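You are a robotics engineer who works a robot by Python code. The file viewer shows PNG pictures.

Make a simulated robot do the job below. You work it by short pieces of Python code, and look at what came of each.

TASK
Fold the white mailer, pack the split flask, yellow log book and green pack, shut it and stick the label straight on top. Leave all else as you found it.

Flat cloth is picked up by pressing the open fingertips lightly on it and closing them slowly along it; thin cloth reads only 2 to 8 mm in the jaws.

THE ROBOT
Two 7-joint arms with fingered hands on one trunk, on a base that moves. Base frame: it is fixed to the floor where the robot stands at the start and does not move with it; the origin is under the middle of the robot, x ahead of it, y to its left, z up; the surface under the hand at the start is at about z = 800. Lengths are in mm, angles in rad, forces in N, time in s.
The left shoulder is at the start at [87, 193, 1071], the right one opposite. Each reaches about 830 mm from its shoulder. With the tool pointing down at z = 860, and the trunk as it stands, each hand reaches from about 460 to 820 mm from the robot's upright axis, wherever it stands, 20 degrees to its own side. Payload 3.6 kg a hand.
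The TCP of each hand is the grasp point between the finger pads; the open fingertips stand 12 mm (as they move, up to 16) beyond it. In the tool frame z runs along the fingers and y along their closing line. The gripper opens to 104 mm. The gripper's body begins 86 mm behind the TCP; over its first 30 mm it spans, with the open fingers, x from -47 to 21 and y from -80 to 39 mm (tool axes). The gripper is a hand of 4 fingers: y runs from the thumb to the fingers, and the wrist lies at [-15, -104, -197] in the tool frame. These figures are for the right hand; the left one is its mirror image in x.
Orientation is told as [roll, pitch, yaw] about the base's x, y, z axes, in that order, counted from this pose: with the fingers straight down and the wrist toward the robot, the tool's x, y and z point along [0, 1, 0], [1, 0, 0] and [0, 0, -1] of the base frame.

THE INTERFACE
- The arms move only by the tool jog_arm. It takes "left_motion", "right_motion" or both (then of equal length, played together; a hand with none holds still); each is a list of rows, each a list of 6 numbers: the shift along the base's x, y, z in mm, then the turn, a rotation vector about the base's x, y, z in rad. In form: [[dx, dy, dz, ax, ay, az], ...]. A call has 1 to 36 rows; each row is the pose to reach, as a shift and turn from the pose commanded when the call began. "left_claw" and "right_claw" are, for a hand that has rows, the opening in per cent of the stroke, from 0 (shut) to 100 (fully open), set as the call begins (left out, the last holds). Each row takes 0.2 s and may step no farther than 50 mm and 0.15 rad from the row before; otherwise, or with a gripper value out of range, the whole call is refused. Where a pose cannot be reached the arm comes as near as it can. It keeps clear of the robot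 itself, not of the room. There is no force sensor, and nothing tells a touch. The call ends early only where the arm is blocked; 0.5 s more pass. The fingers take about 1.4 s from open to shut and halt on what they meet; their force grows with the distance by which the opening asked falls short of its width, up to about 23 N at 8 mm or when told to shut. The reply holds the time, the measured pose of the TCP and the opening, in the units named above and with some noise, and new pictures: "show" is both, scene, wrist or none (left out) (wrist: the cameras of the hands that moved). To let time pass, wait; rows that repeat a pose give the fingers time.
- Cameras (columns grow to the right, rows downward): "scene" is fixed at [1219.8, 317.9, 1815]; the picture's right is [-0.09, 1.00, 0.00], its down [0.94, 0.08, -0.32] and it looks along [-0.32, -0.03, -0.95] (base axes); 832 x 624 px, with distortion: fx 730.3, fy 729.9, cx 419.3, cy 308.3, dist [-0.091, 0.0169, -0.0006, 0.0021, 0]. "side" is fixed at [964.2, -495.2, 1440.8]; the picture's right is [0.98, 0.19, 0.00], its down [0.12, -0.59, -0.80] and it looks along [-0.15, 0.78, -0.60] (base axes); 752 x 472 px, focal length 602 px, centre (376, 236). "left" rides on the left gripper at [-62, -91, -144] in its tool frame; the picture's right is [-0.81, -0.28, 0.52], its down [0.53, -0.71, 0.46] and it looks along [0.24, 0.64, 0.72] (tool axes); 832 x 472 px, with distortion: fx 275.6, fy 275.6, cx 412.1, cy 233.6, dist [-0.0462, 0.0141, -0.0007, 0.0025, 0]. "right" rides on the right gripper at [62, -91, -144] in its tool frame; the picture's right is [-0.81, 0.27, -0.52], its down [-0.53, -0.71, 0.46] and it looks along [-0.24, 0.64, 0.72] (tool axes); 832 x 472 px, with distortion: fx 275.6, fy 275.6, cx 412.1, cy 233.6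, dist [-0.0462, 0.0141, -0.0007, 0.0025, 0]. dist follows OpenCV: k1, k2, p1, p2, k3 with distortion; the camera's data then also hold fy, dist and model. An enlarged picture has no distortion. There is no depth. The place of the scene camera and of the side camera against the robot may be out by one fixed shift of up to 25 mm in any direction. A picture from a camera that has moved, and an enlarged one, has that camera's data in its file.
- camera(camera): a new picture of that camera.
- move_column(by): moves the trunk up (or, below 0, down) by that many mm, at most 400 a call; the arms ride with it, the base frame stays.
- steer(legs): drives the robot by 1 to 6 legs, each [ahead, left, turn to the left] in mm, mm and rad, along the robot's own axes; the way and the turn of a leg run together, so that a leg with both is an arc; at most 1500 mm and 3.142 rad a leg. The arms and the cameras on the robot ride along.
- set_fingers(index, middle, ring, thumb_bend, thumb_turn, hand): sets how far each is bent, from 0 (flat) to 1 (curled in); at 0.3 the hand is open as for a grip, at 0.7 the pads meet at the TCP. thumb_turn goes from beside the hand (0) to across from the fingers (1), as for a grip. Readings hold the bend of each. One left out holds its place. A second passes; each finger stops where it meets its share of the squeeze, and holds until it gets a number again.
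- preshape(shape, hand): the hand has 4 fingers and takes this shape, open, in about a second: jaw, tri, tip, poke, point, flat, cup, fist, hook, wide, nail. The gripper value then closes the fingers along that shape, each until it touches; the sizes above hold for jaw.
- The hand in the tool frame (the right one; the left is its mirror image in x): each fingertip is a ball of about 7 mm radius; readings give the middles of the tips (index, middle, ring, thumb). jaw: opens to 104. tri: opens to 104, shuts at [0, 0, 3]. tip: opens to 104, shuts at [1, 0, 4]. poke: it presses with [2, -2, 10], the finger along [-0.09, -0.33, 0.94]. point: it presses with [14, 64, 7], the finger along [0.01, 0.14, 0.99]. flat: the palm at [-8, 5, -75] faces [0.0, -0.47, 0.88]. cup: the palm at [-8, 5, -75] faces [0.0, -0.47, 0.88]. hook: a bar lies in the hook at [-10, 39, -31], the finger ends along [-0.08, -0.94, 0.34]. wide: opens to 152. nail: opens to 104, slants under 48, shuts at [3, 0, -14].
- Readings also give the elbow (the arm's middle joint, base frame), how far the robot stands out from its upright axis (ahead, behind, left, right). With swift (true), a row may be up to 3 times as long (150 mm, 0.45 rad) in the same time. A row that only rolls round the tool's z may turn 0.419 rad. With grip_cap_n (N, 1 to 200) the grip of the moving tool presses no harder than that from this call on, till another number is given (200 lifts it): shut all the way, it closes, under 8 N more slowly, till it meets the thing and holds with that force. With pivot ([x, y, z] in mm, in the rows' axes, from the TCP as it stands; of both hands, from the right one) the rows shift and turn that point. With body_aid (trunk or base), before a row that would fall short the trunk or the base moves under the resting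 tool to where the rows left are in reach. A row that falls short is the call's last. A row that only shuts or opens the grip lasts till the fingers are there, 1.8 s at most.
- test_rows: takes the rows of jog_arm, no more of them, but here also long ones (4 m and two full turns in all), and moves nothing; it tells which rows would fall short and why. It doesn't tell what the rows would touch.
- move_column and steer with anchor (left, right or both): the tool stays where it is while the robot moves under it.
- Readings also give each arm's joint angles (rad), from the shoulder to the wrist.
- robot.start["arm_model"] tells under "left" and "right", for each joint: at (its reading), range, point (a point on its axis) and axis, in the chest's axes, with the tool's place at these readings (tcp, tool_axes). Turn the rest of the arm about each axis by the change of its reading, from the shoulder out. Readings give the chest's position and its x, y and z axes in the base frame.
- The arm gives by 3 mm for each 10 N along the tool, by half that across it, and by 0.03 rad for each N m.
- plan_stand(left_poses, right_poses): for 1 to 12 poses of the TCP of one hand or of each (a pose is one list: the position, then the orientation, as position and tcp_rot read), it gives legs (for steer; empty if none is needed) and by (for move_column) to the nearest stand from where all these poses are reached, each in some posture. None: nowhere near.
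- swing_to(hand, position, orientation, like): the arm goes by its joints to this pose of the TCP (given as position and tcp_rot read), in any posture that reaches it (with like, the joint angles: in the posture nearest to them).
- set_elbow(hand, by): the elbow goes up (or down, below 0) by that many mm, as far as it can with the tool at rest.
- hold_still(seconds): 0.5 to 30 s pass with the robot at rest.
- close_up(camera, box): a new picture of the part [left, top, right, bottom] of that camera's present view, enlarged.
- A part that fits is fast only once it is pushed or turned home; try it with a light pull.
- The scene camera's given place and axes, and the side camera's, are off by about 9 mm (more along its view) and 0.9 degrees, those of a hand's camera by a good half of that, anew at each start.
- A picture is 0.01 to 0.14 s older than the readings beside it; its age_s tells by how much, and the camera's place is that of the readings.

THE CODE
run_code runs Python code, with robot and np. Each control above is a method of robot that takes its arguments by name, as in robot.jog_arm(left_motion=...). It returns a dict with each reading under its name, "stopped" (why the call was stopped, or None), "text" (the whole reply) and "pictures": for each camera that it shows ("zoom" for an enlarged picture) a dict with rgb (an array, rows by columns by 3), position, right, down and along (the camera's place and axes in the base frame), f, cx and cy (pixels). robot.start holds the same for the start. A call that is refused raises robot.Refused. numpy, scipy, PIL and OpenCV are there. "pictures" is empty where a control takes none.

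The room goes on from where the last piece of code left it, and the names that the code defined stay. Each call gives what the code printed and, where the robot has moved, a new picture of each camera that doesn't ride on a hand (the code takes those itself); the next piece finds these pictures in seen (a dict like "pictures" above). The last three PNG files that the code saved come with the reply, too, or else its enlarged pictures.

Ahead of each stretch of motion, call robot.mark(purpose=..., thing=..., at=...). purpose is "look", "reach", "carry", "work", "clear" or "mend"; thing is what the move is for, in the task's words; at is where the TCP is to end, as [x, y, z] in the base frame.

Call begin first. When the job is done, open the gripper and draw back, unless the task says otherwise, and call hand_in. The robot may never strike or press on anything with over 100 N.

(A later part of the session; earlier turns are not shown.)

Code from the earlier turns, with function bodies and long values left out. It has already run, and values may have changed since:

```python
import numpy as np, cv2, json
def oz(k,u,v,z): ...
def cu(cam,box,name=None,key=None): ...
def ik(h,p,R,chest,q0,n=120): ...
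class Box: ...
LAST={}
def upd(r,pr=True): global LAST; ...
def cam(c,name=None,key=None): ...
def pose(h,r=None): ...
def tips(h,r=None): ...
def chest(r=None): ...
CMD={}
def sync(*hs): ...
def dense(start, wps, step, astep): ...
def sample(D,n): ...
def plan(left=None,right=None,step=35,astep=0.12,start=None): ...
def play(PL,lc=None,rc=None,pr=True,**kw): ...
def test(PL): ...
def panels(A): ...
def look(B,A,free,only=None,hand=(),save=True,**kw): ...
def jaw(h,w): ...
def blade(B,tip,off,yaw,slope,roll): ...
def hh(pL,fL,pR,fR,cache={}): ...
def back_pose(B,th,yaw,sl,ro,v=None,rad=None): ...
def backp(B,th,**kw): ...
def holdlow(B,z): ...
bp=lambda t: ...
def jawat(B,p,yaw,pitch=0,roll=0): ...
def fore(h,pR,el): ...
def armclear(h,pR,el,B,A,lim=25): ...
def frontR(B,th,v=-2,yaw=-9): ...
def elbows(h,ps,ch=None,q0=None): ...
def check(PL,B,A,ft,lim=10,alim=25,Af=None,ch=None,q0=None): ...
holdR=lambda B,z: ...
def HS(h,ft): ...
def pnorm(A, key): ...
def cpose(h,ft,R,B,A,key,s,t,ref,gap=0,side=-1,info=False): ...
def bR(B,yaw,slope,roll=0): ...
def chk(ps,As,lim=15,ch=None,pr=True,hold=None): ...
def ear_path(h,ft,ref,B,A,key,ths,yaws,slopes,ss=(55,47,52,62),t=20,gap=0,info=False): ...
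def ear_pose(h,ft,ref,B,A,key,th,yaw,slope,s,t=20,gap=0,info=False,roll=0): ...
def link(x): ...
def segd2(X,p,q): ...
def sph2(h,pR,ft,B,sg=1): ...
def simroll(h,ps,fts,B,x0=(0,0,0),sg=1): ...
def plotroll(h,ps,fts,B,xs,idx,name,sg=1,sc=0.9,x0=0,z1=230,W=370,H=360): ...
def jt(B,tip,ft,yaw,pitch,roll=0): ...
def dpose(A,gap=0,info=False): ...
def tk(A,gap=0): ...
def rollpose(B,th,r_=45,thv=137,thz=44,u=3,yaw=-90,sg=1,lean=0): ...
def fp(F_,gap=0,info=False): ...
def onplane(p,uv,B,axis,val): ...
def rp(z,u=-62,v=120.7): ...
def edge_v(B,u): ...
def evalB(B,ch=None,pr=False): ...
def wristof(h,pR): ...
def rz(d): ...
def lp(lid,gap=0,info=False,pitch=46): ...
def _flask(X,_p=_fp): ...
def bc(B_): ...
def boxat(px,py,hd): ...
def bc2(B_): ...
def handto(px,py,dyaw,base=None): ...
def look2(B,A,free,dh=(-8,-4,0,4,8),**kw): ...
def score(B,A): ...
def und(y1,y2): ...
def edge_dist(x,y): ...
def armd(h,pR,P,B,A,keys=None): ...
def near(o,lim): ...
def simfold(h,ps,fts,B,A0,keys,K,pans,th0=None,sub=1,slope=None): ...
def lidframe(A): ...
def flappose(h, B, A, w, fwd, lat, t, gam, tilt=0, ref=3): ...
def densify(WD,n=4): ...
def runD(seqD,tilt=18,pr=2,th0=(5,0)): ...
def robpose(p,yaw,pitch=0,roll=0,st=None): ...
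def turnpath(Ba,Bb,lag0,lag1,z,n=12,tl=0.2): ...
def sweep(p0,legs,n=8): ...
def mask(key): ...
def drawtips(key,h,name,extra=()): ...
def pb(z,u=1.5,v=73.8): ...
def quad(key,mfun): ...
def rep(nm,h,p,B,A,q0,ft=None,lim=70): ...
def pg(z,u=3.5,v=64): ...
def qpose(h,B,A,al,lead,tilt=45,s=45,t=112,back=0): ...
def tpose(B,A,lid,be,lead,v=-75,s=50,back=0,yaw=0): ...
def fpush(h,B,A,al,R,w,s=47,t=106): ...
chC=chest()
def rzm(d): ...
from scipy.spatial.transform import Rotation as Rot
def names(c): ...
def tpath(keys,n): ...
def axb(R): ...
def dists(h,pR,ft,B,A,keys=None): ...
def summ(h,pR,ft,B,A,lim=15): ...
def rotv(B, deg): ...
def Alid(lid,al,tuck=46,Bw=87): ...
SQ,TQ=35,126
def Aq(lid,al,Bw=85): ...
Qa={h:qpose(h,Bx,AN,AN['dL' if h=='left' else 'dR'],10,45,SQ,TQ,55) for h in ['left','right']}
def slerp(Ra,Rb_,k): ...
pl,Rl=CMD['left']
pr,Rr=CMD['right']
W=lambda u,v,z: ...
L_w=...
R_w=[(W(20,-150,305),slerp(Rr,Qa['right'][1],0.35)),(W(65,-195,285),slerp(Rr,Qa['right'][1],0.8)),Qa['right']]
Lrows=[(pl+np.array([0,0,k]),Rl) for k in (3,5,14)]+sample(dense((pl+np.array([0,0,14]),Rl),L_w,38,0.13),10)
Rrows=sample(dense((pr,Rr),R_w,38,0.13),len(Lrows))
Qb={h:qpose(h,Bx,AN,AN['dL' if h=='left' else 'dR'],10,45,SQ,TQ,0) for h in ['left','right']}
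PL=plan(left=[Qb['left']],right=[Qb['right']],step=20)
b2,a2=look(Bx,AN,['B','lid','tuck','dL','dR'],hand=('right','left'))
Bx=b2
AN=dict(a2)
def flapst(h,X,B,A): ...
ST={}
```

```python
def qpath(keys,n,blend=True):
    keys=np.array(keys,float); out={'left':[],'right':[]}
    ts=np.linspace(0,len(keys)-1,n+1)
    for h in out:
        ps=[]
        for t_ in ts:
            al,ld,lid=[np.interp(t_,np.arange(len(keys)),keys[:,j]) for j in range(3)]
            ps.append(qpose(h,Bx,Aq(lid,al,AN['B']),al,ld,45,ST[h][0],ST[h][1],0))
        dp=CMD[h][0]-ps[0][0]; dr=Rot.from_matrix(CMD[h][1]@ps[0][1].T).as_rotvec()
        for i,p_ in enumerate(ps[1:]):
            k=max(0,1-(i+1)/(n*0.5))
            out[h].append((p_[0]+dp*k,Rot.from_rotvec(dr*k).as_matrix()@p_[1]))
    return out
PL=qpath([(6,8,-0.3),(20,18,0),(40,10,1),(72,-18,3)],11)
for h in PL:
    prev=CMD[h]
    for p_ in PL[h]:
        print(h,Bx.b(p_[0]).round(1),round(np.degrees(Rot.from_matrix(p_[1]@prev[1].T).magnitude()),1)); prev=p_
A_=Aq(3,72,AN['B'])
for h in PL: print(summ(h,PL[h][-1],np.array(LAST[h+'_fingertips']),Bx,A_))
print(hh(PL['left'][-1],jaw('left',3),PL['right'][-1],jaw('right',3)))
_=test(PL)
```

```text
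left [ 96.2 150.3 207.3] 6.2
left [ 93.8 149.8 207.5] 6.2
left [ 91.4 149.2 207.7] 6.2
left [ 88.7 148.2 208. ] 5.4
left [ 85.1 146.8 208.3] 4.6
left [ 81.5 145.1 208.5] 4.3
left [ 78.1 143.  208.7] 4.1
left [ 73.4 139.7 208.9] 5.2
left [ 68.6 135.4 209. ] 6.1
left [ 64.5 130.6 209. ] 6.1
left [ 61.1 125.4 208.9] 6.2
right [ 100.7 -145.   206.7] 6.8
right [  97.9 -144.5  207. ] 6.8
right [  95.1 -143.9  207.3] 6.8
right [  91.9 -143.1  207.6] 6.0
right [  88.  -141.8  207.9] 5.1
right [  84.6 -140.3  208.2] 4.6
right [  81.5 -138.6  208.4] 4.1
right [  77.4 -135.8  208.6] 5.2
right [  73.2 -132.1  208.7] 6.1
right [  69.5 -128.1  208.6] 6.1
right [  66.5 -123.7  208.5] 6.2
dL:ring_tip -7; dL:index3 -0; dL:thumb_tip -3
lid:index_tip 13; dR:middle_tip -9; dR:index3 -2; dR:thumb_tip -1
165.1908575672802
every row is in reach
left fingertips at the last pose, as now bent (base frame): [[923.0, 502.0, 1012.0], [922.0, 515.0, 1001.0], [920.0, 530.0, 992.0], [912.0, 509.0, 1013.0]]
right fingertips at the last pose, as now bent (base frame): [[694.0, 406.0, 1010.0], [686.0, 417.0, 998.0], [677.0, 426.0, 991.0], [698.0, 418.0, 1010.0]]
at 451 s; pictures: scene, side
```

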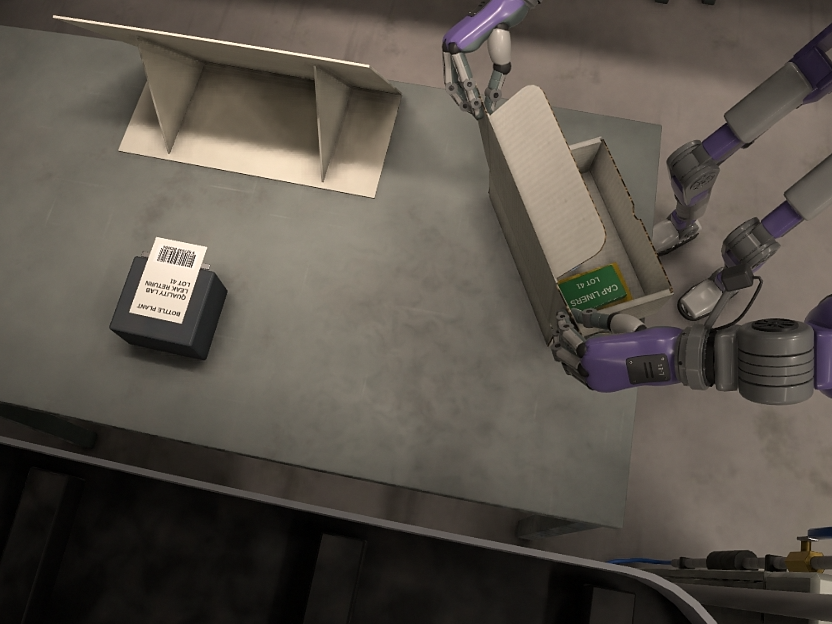

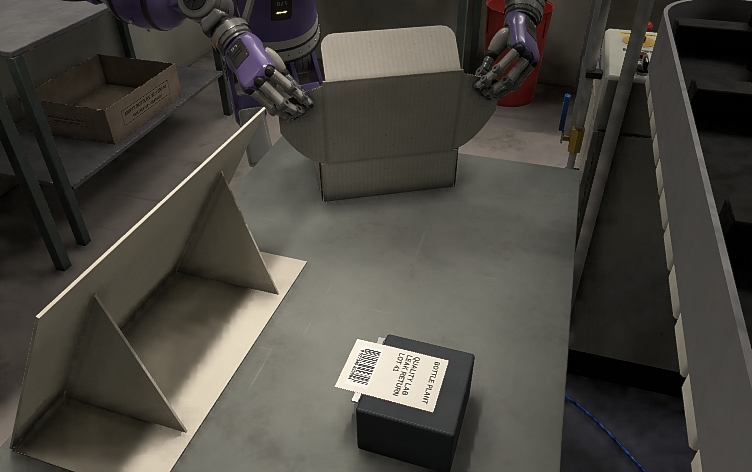

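```python
robot.mark(purpose='work',thing='white mailer (dust flaps)',at=[float(x) for x in PL['left'][-1][0]])
play(PL)
print(LAST['left_fingertips'],LAST['right_fingertips'])
b2,a2=look(Bx,Aq(2,66,AN['B']),['B','lid','tuck','dL','dR'],hand=('right','left'))
for h in ['left','right']: print(h,flapst(h,pose(h)[0],b2,a2),[flapst(h,t_,b2,a2).round(1) for t_ in tips(h)])
```

```text
t 453.8 rows 11
  left [ 923.2  511.7 1010.4] err [ 2.8  1.3 -0.8] [ 0.  -0.5  0.5] w 0.0 bend [0.71, 0.71, 0.71, 0.69, 1.0] q [2.09, 0.82, -1.55, 1.73, 0.93, -1.11, 2.25] el [937.9, 951.2, 1158.6]
  right [ 686.3  410.4 1009.8] err [-5.1 -2.  -1. ] [-0.5  0.3 -0.3] w 0.2 bend [0.71, 0.71, 0.71, 0.69, 1.0] q [2.0, 0.62, -1.44, 1.89, 0.74, -1.68, 2.78] el [328.0, 505.3, 1134.4]
[[-1.8, 4.4, 3.5], [11.6, 4.5, 3.3], [27.0, 3.0, -1.3], [0.5, -9.2, 3.5]] [[5.2, 0.9, 3.5], [-13.4, 3.4, 2.5], [-26.8, 2.1, 0.1], [-1.3, -10.5, 3.2]]
box [781.8 523.2 802.3] -68.24 tilt [0. 0.] {'F': 87.0, 'eFL': 90, 'B': 85.2, 'eBL': 90, 'eBR': 90, 'eFR': 90, 'lid': 1.8, 'dL': 69.8, 'dR': 64.1, 'tuck': 49.3, 'oL': 87.2, 'iL': 180, 'bL': 76, 'oR': 89.8, 'iR': 179.8, 'bR': 80} cost 61 n 656
left [ 34.1 125.9  -1.3] [array([ 29.7, 123.9,  -4.7]), array([ 39.3, 114.5,  -4.4]), array([ 53.5, 107. ,  -3.8]), array([ 33.6, 125.1,   8.5])]
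right [ 29.9 125.6  -3.8] [array([ 23.7, 126.8,  -4.5]), array([ 37.2, 113.7,  -5.4]), array([ 48.4, 106.1,  -3.4]), array([ 29.4, 124.7,   7.2])]
at 454 s; pictures: scene, side, a.png, b.png, c.png
```

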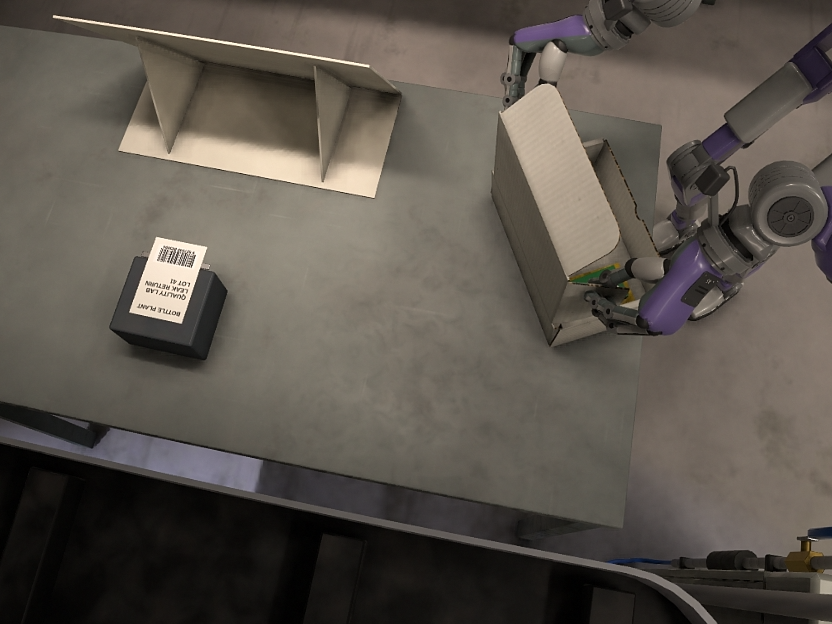

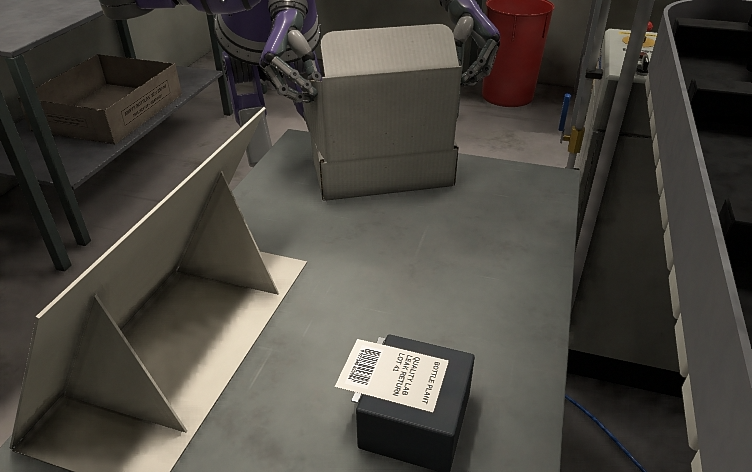

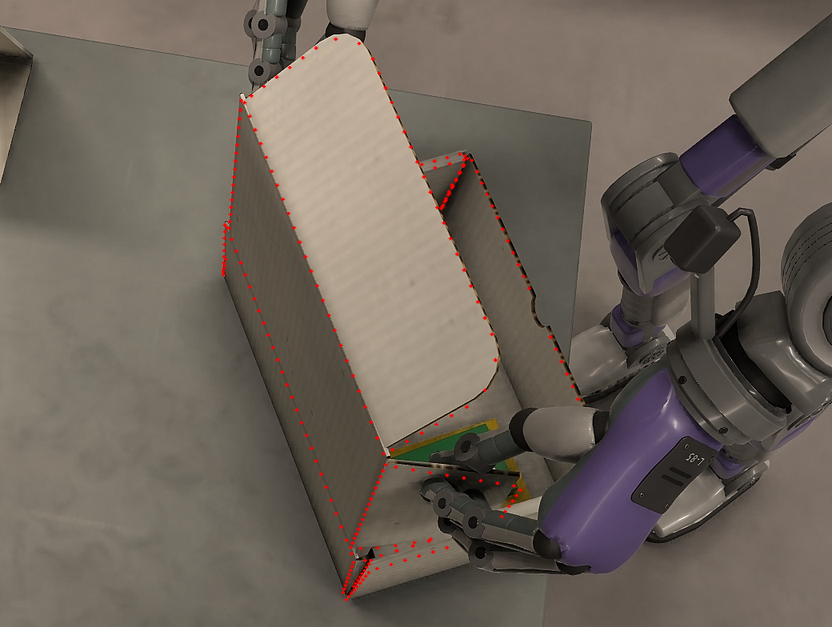

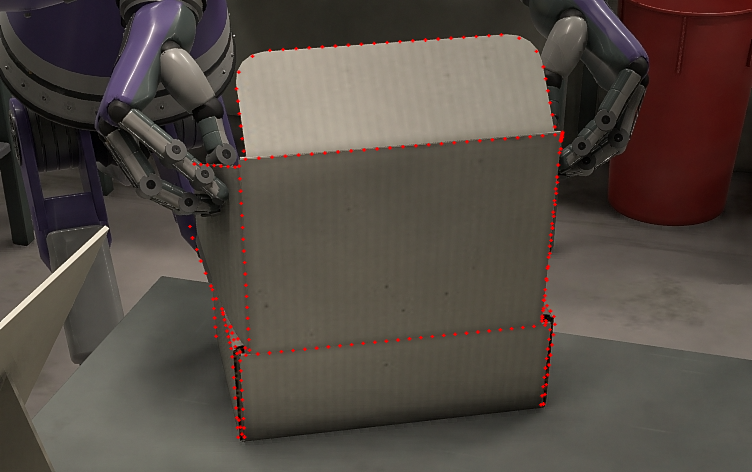

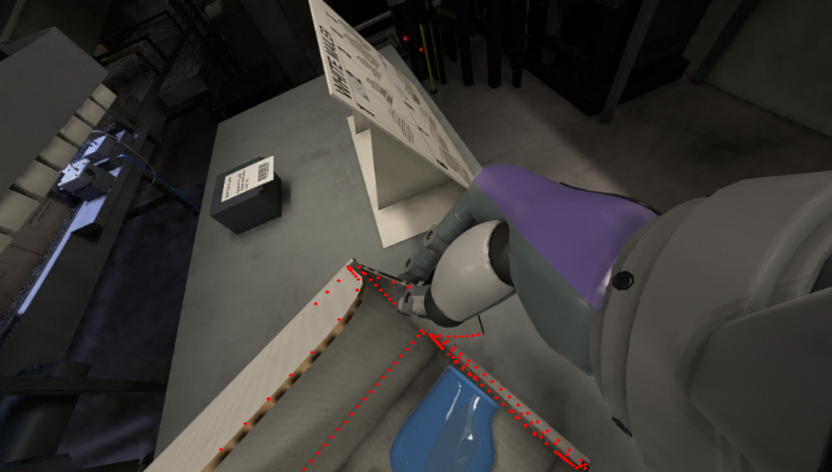

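```python
r=robot.camera(camera='scene')
print(r.keys())
if 'left_position' in r:
    upd(r)
    for h in ['left','right']: print(h,Bx.R.T@(pose(h)[0]-CMD[h][0]))
cu('scene',[520,240,660,370],'z1.png','z1'); cu('side',[280,120,360,210],'z2.png','z2'); cam('left','l1.png','l1')
```

```text
dict_keys(['stopped', 'text', 'taken', 'pictures'])
at 454 s; pictures: z1.png, z2.png, l1.png
```

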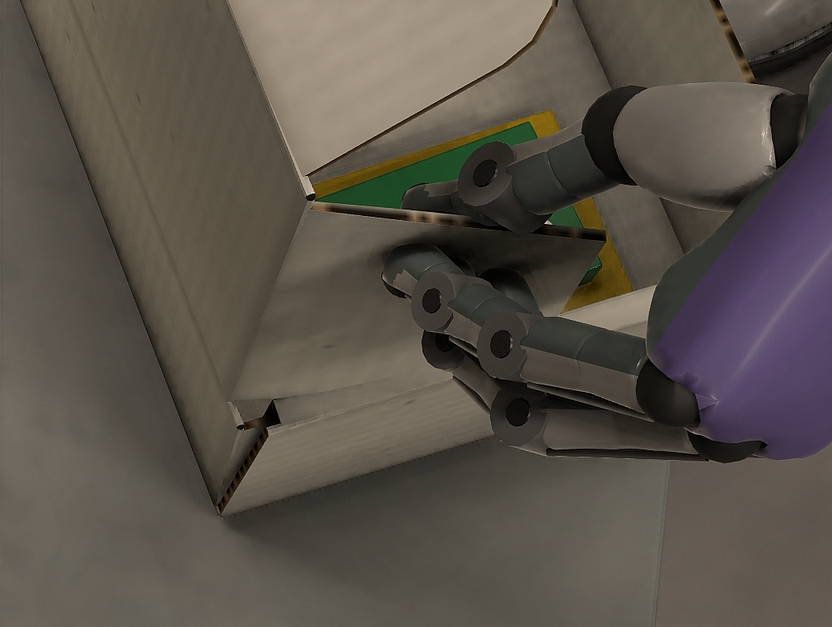

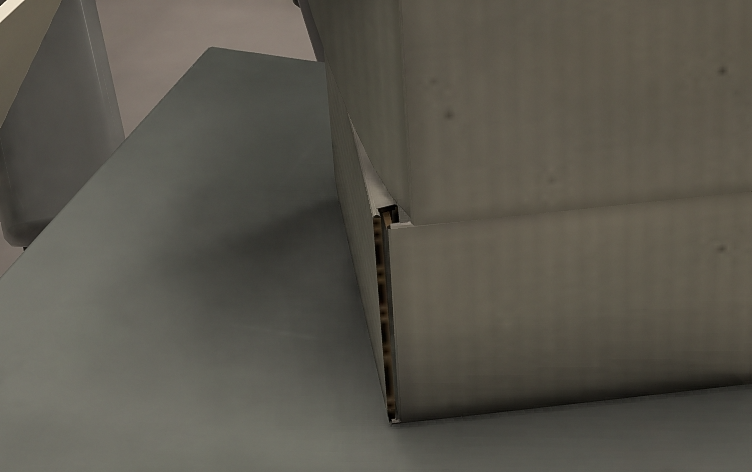

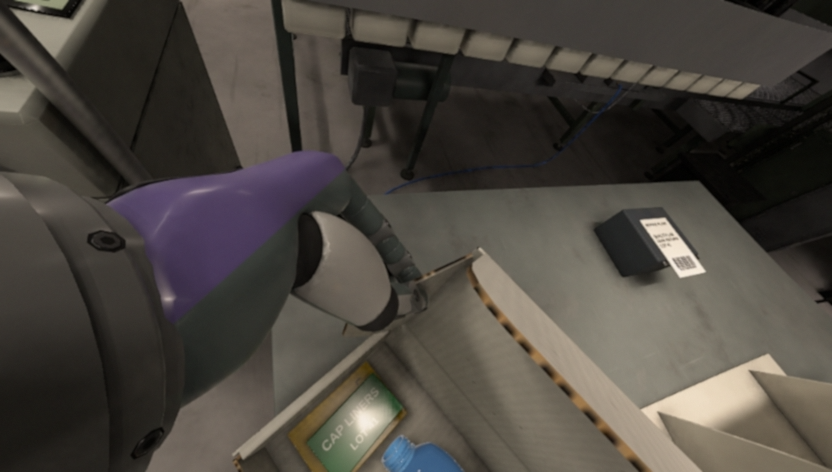

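```python
Bx=b2; AN=dict(a2); AN['tuck']=47
def ftT(h,ty):
    f=np.array(LAST[h+'_fingertips'],float); f[3]=[0,ty,2.7]; return f
def flapframe(h,A):
    k='dL' if h=='left' else 'dR'
    o,d,e,_=panels(A)[k]; n=pnorm(A,k); n=n[-1] if isinstance(n,tuple) else n
    return o,d,e,n   # n: inward
def pushp(h,B,A,R,s,t,ft,gap=7.0):
    o,d,e,n=flapframe(h,A); x=o+s*d+t*e-gap*n
    return (B.w(*x)-R@ft[1],R)
SM={h:flapst(h,tips(h)[1],Bx,AN) for h in ['left','right']}; print(SM)
RC={h:CMD[h][1] for h in ['left','right']}
for ty in (-40,-52):
  for lid,al,fol in [(2,80,0),(2,97,0),(30,97,0.75),(45,96,0.78),(56,95,0.8)]:
    A_=Aq(lid,al,85+2*min(1,lid/30)); ps_={}
    for h in ['right','left']:
        ps_[h]=pushp(h,Bx,A_,rotv(Bx,(lid-2)*fol)@RC[h],SM[h][0],SM[h][1],ftT(h,ty))
        print(ty,lid,al,h,Bx.b(ps_[h][0]).round(),summ(h,ps_[h],ftT(h,ty),Bx,A_))
    print('   hh',round(hh(ps_['left'],ftT('left',ty),ps_['right'],ftT('right',ty))))
```

```text
{'left': array([ 39.3, 114.5,  -4.4]), 'right': array([ 37.2, 113.7,  -5.4])}
-40 2 80 right [  65. -123.  208.] lid:index_tip 14; dR:index_tip -8; dR:index3 -0
-40 2 80 left [ 61. 123. 208.] dL:index_tip -4; dL:index3 3
   hh 161
-40 2 97 right [  62. -112.  208.] dR:index_tip -9; dR:index3 -4
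-40 2 97 left [ 58. 112. 208.] dL:index_tip -7; dL:index3 0
   hh 139
-40 30 97 right [   2. -112.  178.] lid:index_tip 14; lid:index3 13; dR:index_tip -9; dR:index3 -4
-40 30 97 left [ -2. 112. 177.] dL:index_tip -7; dL:index3 -0
   hh 139
-40 45 96 right [ -20. -113.  153.] lid:index_tip 14; lid:index3 13; tuck:thumb1 12; dR:index_tip -9; dR:index3 -4
-40 45 96 left [-23. 112. 151.] dL:index_tip -7; dL:index3 -0
   hh 140
-40 56 95 right [ -31. -113.  132.] lid:index_tip 13; lid:index3 13; tuck:thumb1 11; dR:index_tip -9; dR:index3 -4; bR:ring_tip 14; iR:ring_tip 14
-40 56 95 left [-35. 113. 129.] eFL:ring_tip 15; tuck:thumb1 14; dL:index_tip -7; dL:index3 0; oL:ring_tip 14; oL:ring3 13; bL:ring_tip 10; bL:ring3 12; iL:ring_tip 10; iL:ring3 12
   hh 141
-52 2 80 right [  65. -123.  208.] lid:index_tip 14; dR:index_tip -8; dR:index3 -0
-52 2 80 left [ 61. 123. 208.] dL:index_tip -4; dL:index3 3
   hh 141
-52 2 97 right [  62. -112.  208.] dR:index_tip -9; dR:index3 -4
-52 2 97 left [ 58. 112. 208.] dL:index_tip -7; dL:index3 0
   hh 119
-52 30 97 right [   2. -112.  178.] lid:index_tip 14; lid:index3 13; dR:index_tip -9; dR:index3 -4
-52 30 97 left [ -2. 112. 177.] dL:index_tip -7; dL:index3 -0
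   hh 119
-52 45 96 right [ -20. -113.  153.] lid:index_tip 14; lid:index3 13; tuck:thumb1 12; dR:index_tip -9; dR:index3 -4
-52 45 96 left [-23. 112. 151.] dL:index_tip -7; dL:index3 -0
   hh 120
-52 56 95 right [ -31. -113.  132.] lid:index_tip 13; lid:index3 13; tuck:thumb1 11; dR:index_tip -9; dR:index3 -4; bR:ring_tip 14; iR:ring_tip 14
-52 56 95 left [-35. 113. 129.] eFL:ring_tip 15; tuck:thumb1 14; dL:index_tip -7; dL:index3 0; oL:ring_tip 14; oL:ring3 13; bL:ring_tip 10; bL:ring3 12; iL:ring_tip 10; iL:ring3 12
   hh 121
at 454 s; pictures: none, as the robot has not moved
```

```python
def Rpush(h,alR,lead,lid=2,fol=0.78):
    return rotv(Bx,(lid-2)*fol)@qpose(h,Bx,Aq(2,alR,85),alR,lead,45,35,126,0)[1]
for lead in (-42,-50):
  for lid,al,fol in [(2,97,0),(30,97,0.78),(56,95,0.8),(60,95,0.82)]:
    A_=Aq(lid,al,85+2*min(1,lid/30)); ps_={}
    for h in ['right','left']:
        ps_[h]=pushp(h,Bx,A_,Rpush(h,98,lead,lid,fol),SM[h][0],SM[h][1],ftT(h,-45))
        q,e,an,P=ik(h,ps_[h][0],ps_[h][1],chC,np.array(LAST[h+'_joint angles']))
        print(lead,lid,al,h,Bx.b(ps_[h][0]).round(),summ(h,ps_[h],ftT(h,-45),Bx,A_,12),[round(flapst(h,ps_[h][0]+ps_[h][1]@f_,Bx,A_)[2],1) for f_ in ftT(h,-45)],round(e),q.round(1))
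    print('   hh',round(hh(ps_['left'],ftT('left',-45),ps_['right'],ftT('right',-45))))
```

```text
-42 2 97 right [  63. -116.  208.] dR:index_tip -5; dR:index3 3 [np.float64(-4.7), np.float64(-7.0), np.float64(-7.4), np.float64(29.3)] 0 [ 1.7  0.6 -1.1  1.9  0.6 -1.8  2.9]
-42 2 97 left [ 59. 116. 209.] dL:index_tip -3; dL:index3 5 [np.float64(-7.0), np.float64(-7.0), np.float64(-8.7), np.float64(29.7)] 0 [ 2.   0.8 -1.4  1.7  1.  -1.1  2.5]
   hh 142
-42 30 97 right [   2. -116.  179.] dR:index_tip -6; dR:index3 2 [np.float64(-4.5), np.float64(-7.0), np.float64(-7.6), np.float64(29.9)] 0 [ 1.4  0.6 -1.2  2.2 -0.1 -1.8  3. ]
-42 30 97 left [ -2. 116. 178.] dL:index_tip -3; dL:index3 5 [np.float64(-6.8), np.float64(-7.0), np.float64(-8.8), np.float64(30.2)] 0 [ 1.4  1.  -1.1  2.1  0.3 -0.9  2.8]
   hh 142
-42 56 95 right [ -31. -118.  133.] tuck:thumb1 11; dR:index_tip -5; dR:index3 3 [np.float64(-4.9), np.float64(-7.0), np.float64(-7.2), np.float64(30.4)] 0 [ 0.9  0.5 -1.1  2.1 -0.9 -1.5  3. ]
-42 56 95 left [-34. 117. 130.] dL:middle_tip -3; dL:index3 5; oL:ring2 8; bL:ring_tip 11; bL:ring3 8; iL:ring_tip 11; iL:ring3 8 [np.float64(-7.1), np.float64(-7.0), np.float64(-8.4), np.float64(30.8)] 0 [ 0.6  0.8 -0.5  2.1 -0.5 -0.5  2.9]
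   hh 145
-42 60 95 right [ -35. -118.  125.] eFR:ring_tip 10; eFR:ring3 8; tuck:thumb1 11; dR:index_tip -5; dR:index3 3; oR:ring_tip 9; oR:ring3 5; bR:ring_tip 5; bR:ring3 4; iR:ring_tip 5; iR:ring3 4 [np.float64(-4.9), np.float64(-7.0), np.float64(-7.2), np.float64(30.4)] 0 [ 0.7  0.4 -1.   2.1 -1.1 -1.3  3. ]
-42 60 95 left [-38. 117. 122.] eFL:ring_tip 7; eFL:ring3 5; dL:middle_tip -3; dL:index3 5; oL:ring_tip 8; oL:ring2 0; bL:ring_tip 3; bL:ring3 -0; iL:ring_tip 3; iL:ring3 -0 [np.float64(-7.1), np.float64(-7.0), np.float64(-8.3), np.float64(30.8)] 0 [ 0.5  0.6 -0.4  2.  -0.6 -0.4  2.9]
   hh 145
-50 2 97 right [  63. -117.  208.] dR:index_tip -5; dR:index3 3 [np.float64(-4.8), np.float64(-7.0), np.float64(-7.8), np.float64(24.6)] 0 [ 1.7  0.6 -1.   2.   0.6 -1.6  2.9]
-50 2 97 left [ 59. 116. 209.] dL:index_tip -3; dL:middle3 5 [np.float64(-6.9), np.float64(-7.0), np.float64(-9.3), np.float64(24.7)] 0 [ 2.   0.9 -1.4  1.7  1.2 -0.9  2.3]
   hh 151
-50 30 97 right [   2. -117.  179.] dR:index_tip -5; dR:index3 3 [np.float64(-4.6), np.float64(-7.0), np.float64(-7.9), np.float64(25.2)] 0 [ 1.3  0.7 -1.1  2.3 -0.1 -1.6  2.9]
-50 30 97 left [ -2. 116. 178.] dL:index_tip -3; dL:index3 5 [np.float64(-6.8), np.float64(-7.0), np.float64(-9.4), np.float64(25.3)] 0 [ 1.4  1.1 -1.1  2.1  0.4 -0.7  2.7]
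   hh 151
-50 56 95 right [ -31. -118.  133.] dR:index_tip -5; dR:index3 3 [np.float64(-5.0), np.float64(-7.0), np.float64(-7.5), np.float64(25.8)] 0 [ 0.8  0.6 -1.   2.2 -0.9 -1.2  3. ]
-50 56 95 left [-35. 118. 130.] dL:middle_tip -3; dL:middle3 5; oL:ring2 8; bL:ring_tip 10; bL:ring3 8; iL:ring_tip 10; iL:ring3 8 [np.float64(-7.1), np.float64(-7.0), np.float64(-9.0), np.float64(26.0)] 0 [ 0.6  0.8 -0.4  2.  -0.4 -0.3  2.8]
   hh 153
-50 60 95 right [ -35. -118.  125.] eFR:ring_tip 10; eFR:ring3 8; dR:index_tip -5; dR:index3 3; oR:ring_tip 9; oR:ring3 5; bR:ring_tip 5; bR:ring3 4; iR:ring_tip 5; iR:ring3 5 [np.float64(-5.0), np.float64(-7.0), np.float64(-7.5), np.float64(25.8)] 0 [ 0.6  0.5 -0.9  2.1 -1.  -1.1  3. ]
-50 60 95 left [-38. 118. 122.] eFL:ring_tip 6; eFL:ring3 5; dL:middle_tip -3; dL:middle3 5; oL:ring_tip 8; oL:ring2 0; bL:ring_tip 2; bL:ring3 -0; iL:ring_tip 2; iL:ring3 -0 [np.float64(-7.1), np.float64(-7.0), np.float64(-9.0), np.float64(26.0)] 0 [ 0.5  0.7 -0.3  1.9 -0.5 -0.2  2.8]
   hh 153
at 454 s; pictures: none, as the robot has not moved
```

```python
robot.mark(purpose='work',thing='white mailer (dust flaps)',at=[float(x) for x in CMD['left'][0]])
for h in ['right','left']:
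    r=robot.set_fingers(thumb_bend=0.43,hand=h); upd(r)
    print(h,r['stopped'],r[h+'_fingertips'],r[h+'_bend'],[ (Bx.R.T@(pose(k)[0]-CMD[k][0])).round(1) for k in ['left','right']])
b2,a2=look(Bx,Aq(2,63,AN['B']),['B','lid','tuck','dL','dR'],hand=('left','right'))
for h in ['left','right']: print(h,[flapst(h,t_,b2,a2).round(1) for t_ in tips(h)])
```

```text
t 455.1 stopped None
  left [922.8, 511.6, 1010.4] [-43.5, 13.8, -7.9] w 0.0 q [2.09, 0.82, -1.55, 1.73, 0.93, -1.12, 2.25] el [937.9, 951.2, 1158.6]
  right [688.5, 409.9, 1009.4] [43.9, 14.2, -127.9] w 32.8 q [2.0, 0.62, -1.44, 1.89, 0.74, -1.67, 2.78] el [330.8, 502.6, 1137.0]
right None [[5.3, 2.1, 4.1], [-13.4, 2.3, 4.8], [-26.8, 2.1, 0.1], [-4.6, -44.1, 3.2]] [0.7, 0.71, 0.71, 0.49, 1.0] [array([-0.2,  2.6, -0.8]), array([ 1.2, -3.6, -1.4])]
t 456.4 stopped None
  left [920.5, 510.9, 1010.9] [-43.7, 14.1, -8.0] w 32.1 q [2.09, 0.82, -1.55, 1.73, 0.94, -1.11, 2.25] el [937.9, 951.2, 1158.6]
  right [688.5, 410.0, 1009.2] [43.9, 14.2, -127.9] w 32.3 q [2.0, 0.62, -1.44, 1.89, 0.74, -1.67, 2.78] el [330.4, 505.0, 1135.7]
left None [[-2.3, 5.5, 4.4], [11.6, 4.5, 3.3], [27.4, 4.3, -0.2], [3.8, -40.8, 3.3]] [0.7, 0.71, 0.71, 0.52, 1.0] [array([-0.4,  0.2, -0.3]), array([ 1.1, -3.6, -1.6])]
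box [781.7 523.  802.3] -68.05 tilt [0. 0.] {'F': 87.0, 'eFL': 90, 'B': 85.8, 'eBL': 90, 'eBR': 90, 'eFR': 90, 'lid': 1.4, 'dL': 69.7, 'dR': 68.3, 'tuck': 49.8, 'oL': 87.2, 'iL': 180, 'bL': 76, 'oR': 89.8, 'iR': 179.8, 'bR': 80} cost 65 n 618
left [array([ 26.2, 123.9,  -3.3]), array([ 36.9, 115.1,  -2.2]), array([ 50.6, 106.4,  -2.4]), array([ 39.2, 130.6,  41.1])]
right [array([ 20. , 125.7,  -6.3]), array([ 32.7, 111.9,  -5.4]), array([ 45.4, 105.7,  -5.8]), array([ 34.7, 129.5,  38.5])]
at 456 s; pictures: scene, side, a.png, b.png, c.png
```

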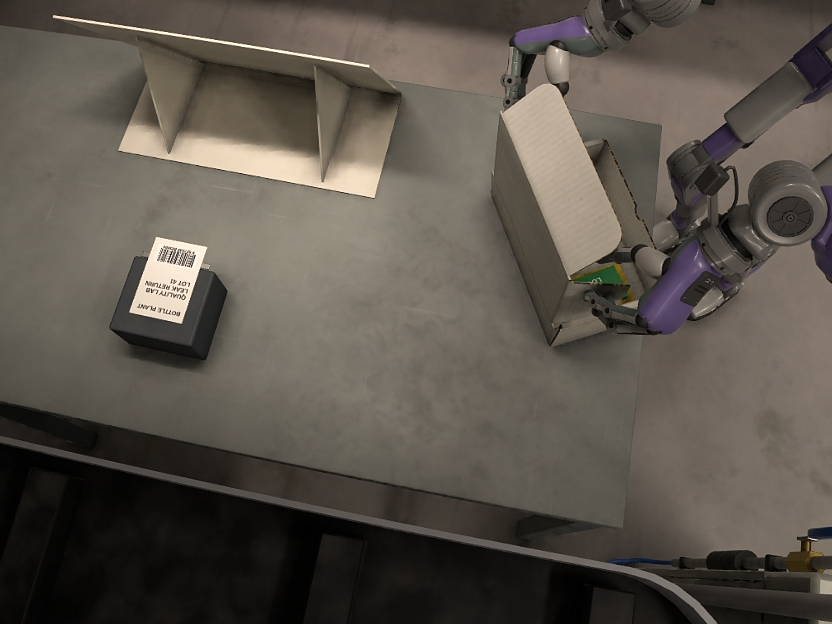

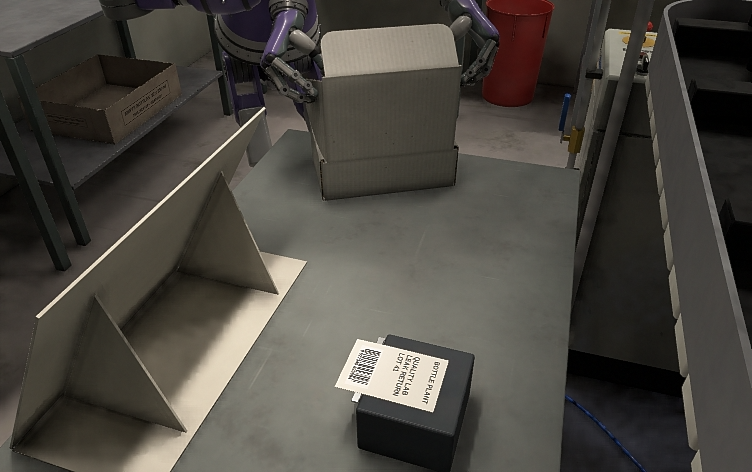

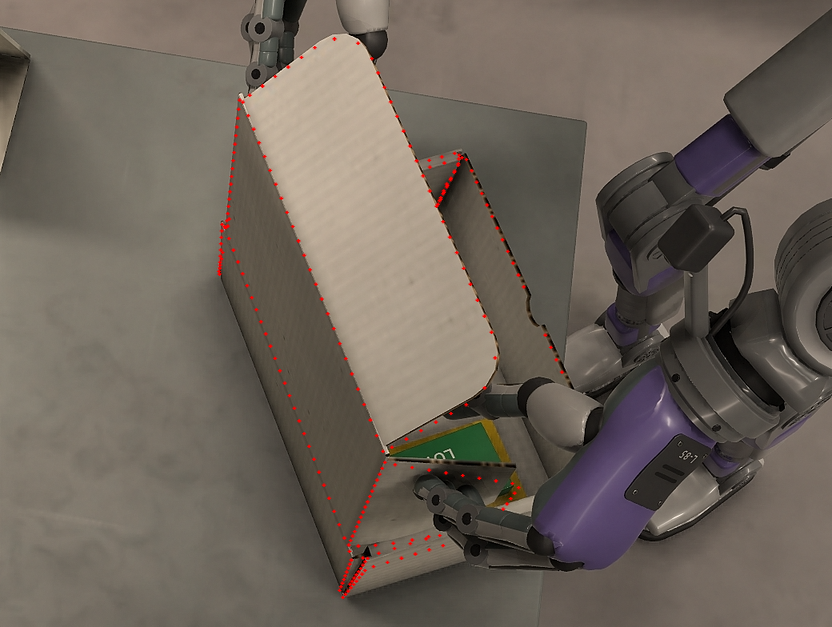

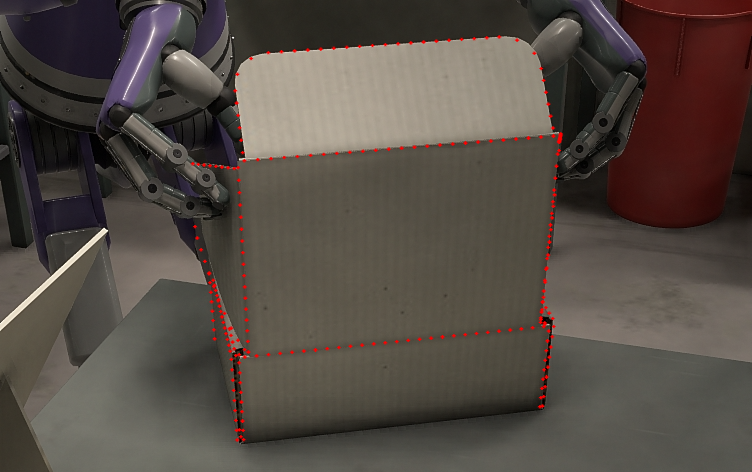

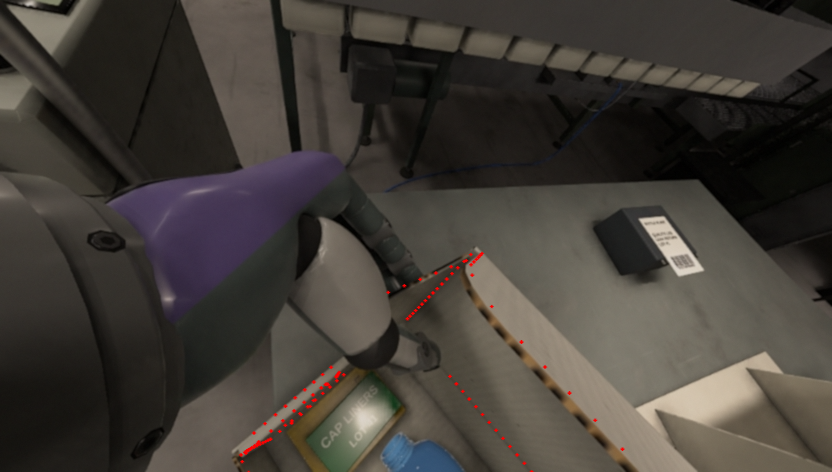

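```python
Bx=b2; AN=dict(a2); AN['tuck']=48
FT_={h:np.array(LAST[h+'_fingertips'],float) for h in ['left','right']}
from scipy.optimize import brentq
def alpha_from_tip(h,B,A,gap=7.0):
    k='dL' if h=='left' else 'dR'
    def f(al):
        A_=dict(A); A_[k]=al
        return max(flapst(h,t_,B,A_)[2] for t_ in tips(h)[:3])+gap
    al=brentq(f,30,130); A_=dict(A); A_[k]=al
    return al,flapst(h,tips(h)[1],B,A_)
PL={}
for h in ['left','right']:
    al0,st=alpha_from_tip(h,Bx,AN); print(h,al0,st); SM[h]=st
    Rend=Rpush(h,99,-47); rows=[]
    p_start=pushp(h,Bx,Aq(AN['lid'],al0,AN['B']),pose(h)[1],st[0],st[1],FT_[h],gap=-st[2])
    off=CMD[h][0]-p_start[0]
    for k in np.linspace(0,1,6)[1:]:
        al=al0+(98-al0)*k; R_=slerp(CMD[h][1],Rend,k)
        p_=pushp(h,Bx,Aq(AN['lid']+1*k,al,AN['B']),R_,st[0],st[1],FT_[h],gap=7.0)
        inw=Bx.R[:,1]*(-1 if h=='left' else 1)
        rows.append((p_[0]+off+inw*0.8*k,R_))
    PL[h]=rows; print(Bx.R.T@off,[Bx.b(p_[0]).round(1) for p_ in rows],np.degrees(Rot.from_matrix(Rend@CMD[h][1].T).magnitude()))
    print(summ(h,rows[-1],FT_[h],Bx,Aq(2.4,98,AN['B'])))
robot.mark(purpose='work',thing='white mailer (dust flaps)',at=[float(x) for x in PL['left'][-1][0]])
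play(PL)
b2,a2=look(Bx,Aq(2,95,AN['B']),['B','lid','tuck','dL','dR'],hand=('left','right'))
for h in ['left','right']: print(h,alpha_from_tip(h,b2,a2),[flapst(h,t_,b2,a2).round(1) for t_ in tips(h)])
```

```text
left 77.896527161755 [ 36.2 115.1  -7.4]
[ 0.4 -0.2  0.3] [array([ 62.2, 121.9, 209.1]), array([ 61.2, 120.2, 209.2]), array([ 60.4, 118.4, 209.3]), array([ 59.7, 116.7, 209.3]), array([ 59.1, 114.9, 209.2])] 21.331019679948287
dL:middle_tip -4; dL:middle3 4
right 71.16168542734108 [ 32.4 111.9  -7. ]
[-1.1  3.6  1.6] [array([  67.2, -123.2,  208.6]), array([  65.7, -121.2,  208.6]), array([  64.4, -119.2,  208.5]), array([  63.4, -117.1,  208.3]), array([  62.6, -114.9,  208. ])] 21.32921292520495
lid:index_tip 11; lid:index3 13; dR:middle_tip -7; dR:middle3 1
t 457.9 rows 5
  left [ 911.   512.3 1011. ] err [ 0.7  1.2 -0.5] [0.2 0.1 0.2] w 31.4 bend [0.71, 0.7, 0.71, 0.53, 1.0] q [2.02, 0.87, -1.48, 1.72, 1.11, -1.0, 2.42] el [940.3, 964.9, 1144.4]
  right [ 695.3  419.9 1010.6] err [-3.3 -2.1  0.3] [ 0.3 -0.  -0.2] w 32.0 bend [0.7, 0.71, 0.71, 0.49, 1.0] q [1.76, 0.64, -1.16, 1.95, 0.68, -1.63, 2.97] el [316.9, 509.6, 1083.7]
box [782.1 525.  802.3] -68.45 tilt [0. 0.] {'F': 87.0, 'eFL': 90, 'B': 85.9, 'eBL': 90, 'eBR': 90, 'eFR': 90, 'lid': 2.2, 'dL': 102.9, 'dR': 95.4, 'tuck': 47.6, 'oL': 87.2, 'iL': 180, 'bL': 76, 'oR': 89.8, 'iR': 179.8, 'bR': 80} cost 55 n 590
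left (99.05526391767602, array([ 33.9, 114.6,  -7.4])) [array([ 25.1, 125.9,  -8.7]), array([ 33.3, 114.6,  -9.7]), array([ 48.3, 105.8, -12.5]), array([ 54.3, 144.2,  20.7])]
right (97.05626359754831, array([ 29.6, 114.2,  -7.5])) [array([ 17.6, 127.3,  -6.5]), array([ 29.8, 114.2,  -6.7]), array([ 42.9, 107.1,  -7.9]), array([ 46.6, 145.3,  26.2])]
at 458 s; pictures: scene, side, a.png, b.png, c.png
```

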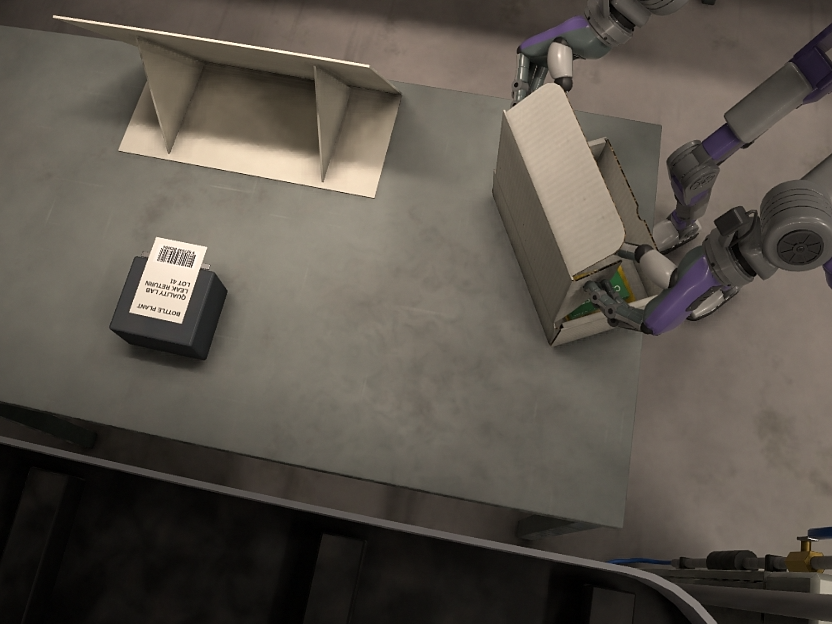

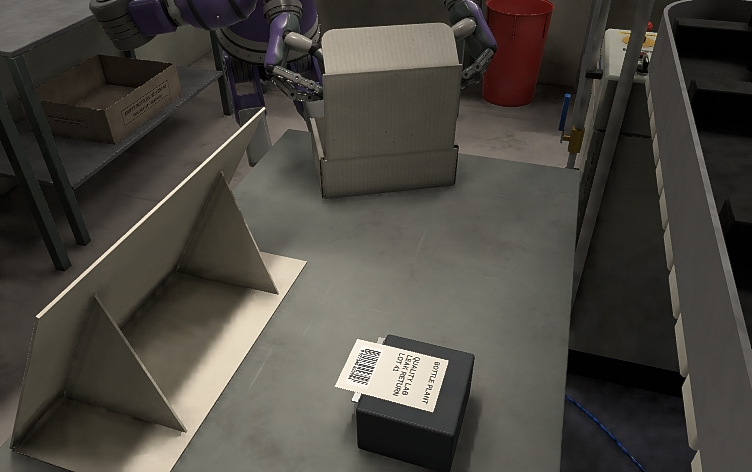

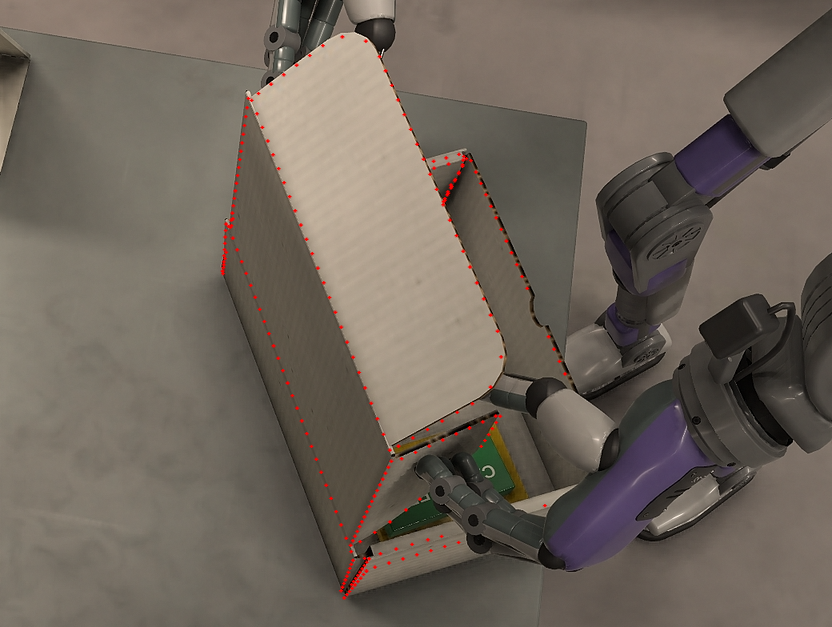

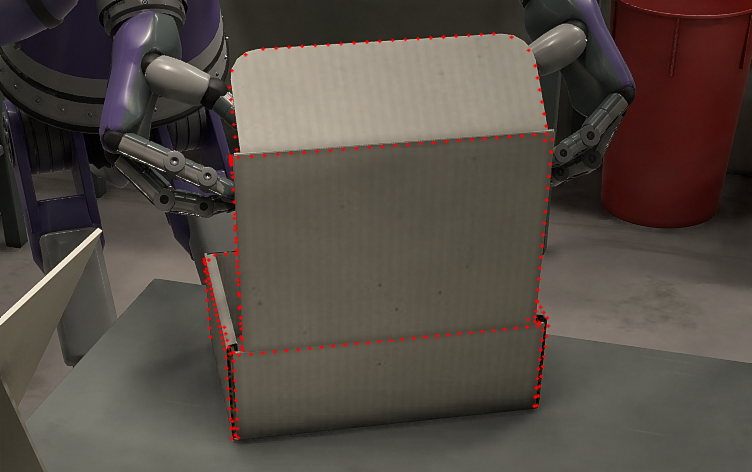

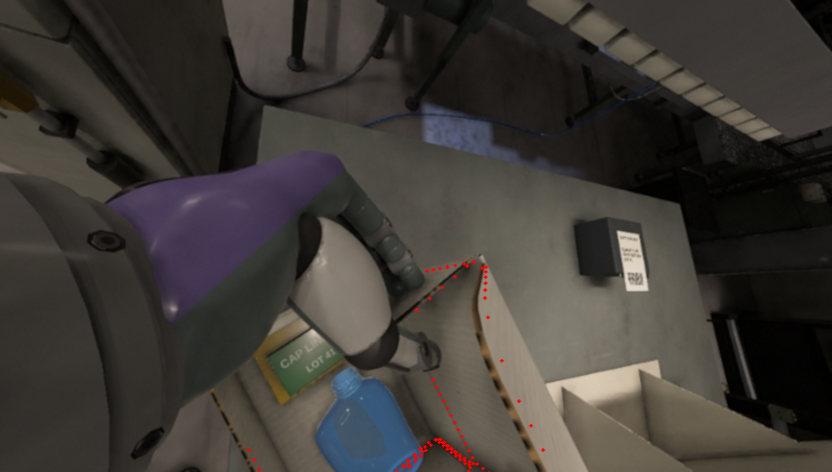

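```python
Bx=b2; AN=dict(a2)
FT_={h:np.array(LAST[h+'_fingertips'],float) for h in ['left','right']}
ALH={}; PL={}
def Bw_(lid): return AN['B']+(88-AN['B'])*min(1,max(0,(lid-AN['lid'])/30))
lids=np.linspace(AN['lid'],56,13)[1:]
for h in ['left','right']:
    al0,st=alpha_from_tip(h,Bx,AN); SM[h]=st; ALH[h]=al0
    p_start=pushp(h,Bx,Aq(AN['lid'],al0,AN['B']),CMD[h][1],st[0],st[1],FT_[h],gap=-st[2])
    off=CMD[h][0]-p_start[0]; rows=[]
    for lid in lids:
        tot=(lid+Bw_(lid))-(AN['lid']+AN['B'])
        R_=rotv(Bx,tot*0.8)@CMD[h][1]
        p_=pushp(h,Bx,Aq(lid,al0,Bw_(lid)),R_,st[0],st[1],FT_[h],gap=-st[2])
        rows.append((p_[0]+off,R_))
    PL[h]=rows
    for i in (3,7,11): print(h,lids[i].round(),Bx.b(rows[i][0]).round(),summ(h,(rows[i][0]-off,rows[i][1]),FT_[h],Bx,Aq(lids[i],al0,Bw_(lids[i]))))
_=test(PL)
el=elbows('right',PL['right']); print([ (e_[0].round(),e_[1].round(1)) for e_ in el[::3]])
el=elbows('left',PL['left']); print([ (e_[0].round(),e_[1].round(1)) for e_ in el[::3]])
for h in PL:
    q=np.array(LAST[h+'_joint angles'])
    for i in range(0,12):
        q,e,an,P=ik(h,*PL[h][i],chest(),q)
    print(h,near(armd(h,PL[h][-1],P,Bx,Aq(56,97,88)),120),P[3].round(),wristof(h,PL[h][-1]).round())
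```

```text
left 20.0 [ 19. 114. 193.] dL:index_tip -3; dL:index3 5; dL:thumb3 15
left 38.0 [-14. 114. 166.] dL:index_tip -3; dL:index3 5
left 56.0 [-35. 114. 132.] eFL:ring3 13; lid:index_tip 14; tuck:thumb1 14; dL:index_tip -3; dL:index3 5; oL:ring2 8; bL:ring_tip 12; bL:ring2 8; iL:ring_tip 12; iL:ring3 8
right 20.0 [  24. -116.  194.] lid:index_tip 8; lid:index3 12; dR:index_tip -3; dR:index3 5; dR:thumb3 14
right 38.0 [ -10. -116.  169.] lid:index_tip 7; lid:index3 11; dR:index_tip -3; dR:index3 5; dR:thumb3 15
right 56.0 [ -32. -116.  136.] lid:index_tip 6; lid:index3 10; tuck:thumb1 11; dR:index_tip -3; dR:index3 5; dR:thumb3 15
every row is in reach
left fingertips at the last pose, as now bent (base frame): [[878.0, 595.0, 936.0], [878.0, 593.0, 922.0], [875.0, 598.0, 906.0], [834.0, 610.0, 935.0]]
right fingertips at the last pose, as now bent (base frame): [[664.0, 508.0, 942.0], [665.0, 508.0, 924.0], [663.0, 513.0, 910.0], [685.0, 550.0, 937.0]]
[(array([ 314.,  516., 1065.]), array([ 1.7,  0.6, -1.1,  2. ,  0.6, -1.7,  3. ])), (array([ 303.,  536., 1016.]), array([ 1.5,  0.6, -1.1,  2.2,  0.2, -1.7,  3. ])), (array([288., 564., 970.]), array([ 1.3,  0.6, -1.2,  2.3, -0.2, -1.7,  3. ])), (array([268., 608., 925.]), array([ 1. ,  0.6, -1.2,  2.2, -0.6, -1.5,  3. ]))]
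[(array([ 942.,  981., 1134.]), array([ 2. ,  0.9, -1.5,  1.8,  1. , -1. ,  2.5])), (array([ 940., 1028., 1090.]), array([ 1.7,  1. , -1.3,  2. ,  0.6, -0.9,  2.7])), (array([ 919., 1068., 1032.]), array([ 1.2,  1.1, -1. ,  2.1,  0.2, -0.8,  2.8])), (array([ 874., 1098.,  965.]), array([ 0.8,  0.9, -0.6,  2.1, -0.2, -0.6,  2.8]))]
left {} [ 823. 1109.  918.] [838. 819. 925.]
right {'table': 94} [254. 661. 888.] [538. 697. 929.]
at 458 s; pictures: scene, side
```

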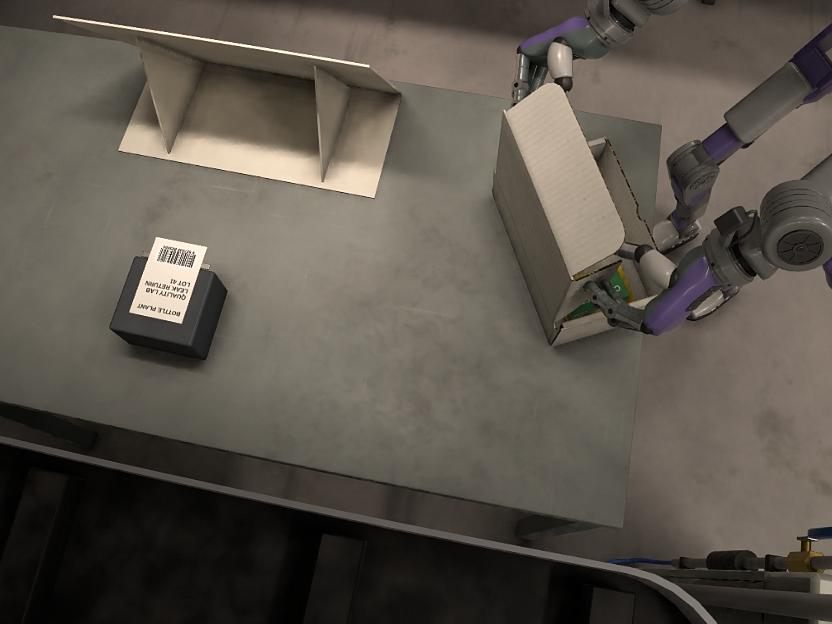

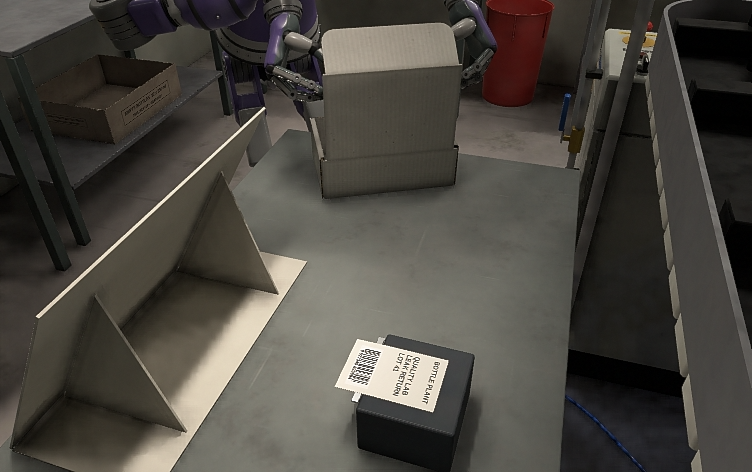

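```python
cam('side',None,'d1')
for uv in [(55,268),(82,245),(228,115)]:
    print(uv,oz('d1',uv[0],uv[1],0))
for z in (750,800,850,900):
    print(z,oz('d1',8,55,z),oz('d1',135,0,z))
```

```text
(55, 268) [-505.1  944.1    0. ]
(82, 245) [-485.8 1086.3    0. ]
(228, 115) [-361.5 2248.5    0. ]
750 [-478.2 1071.1  750. ] [-383.9 1672.2  750. ]
800 [-369.8  954.5  800. ] [-282.6 1510.5  800. ]
850 [-261.5  837.8  850. ] [-181.3 1348.8  850. ]
900 [-153.1  721.2  900. ] [ -80.  1187.1  900. ]
at 458 s; pictures: none, as the robot has not moved
```

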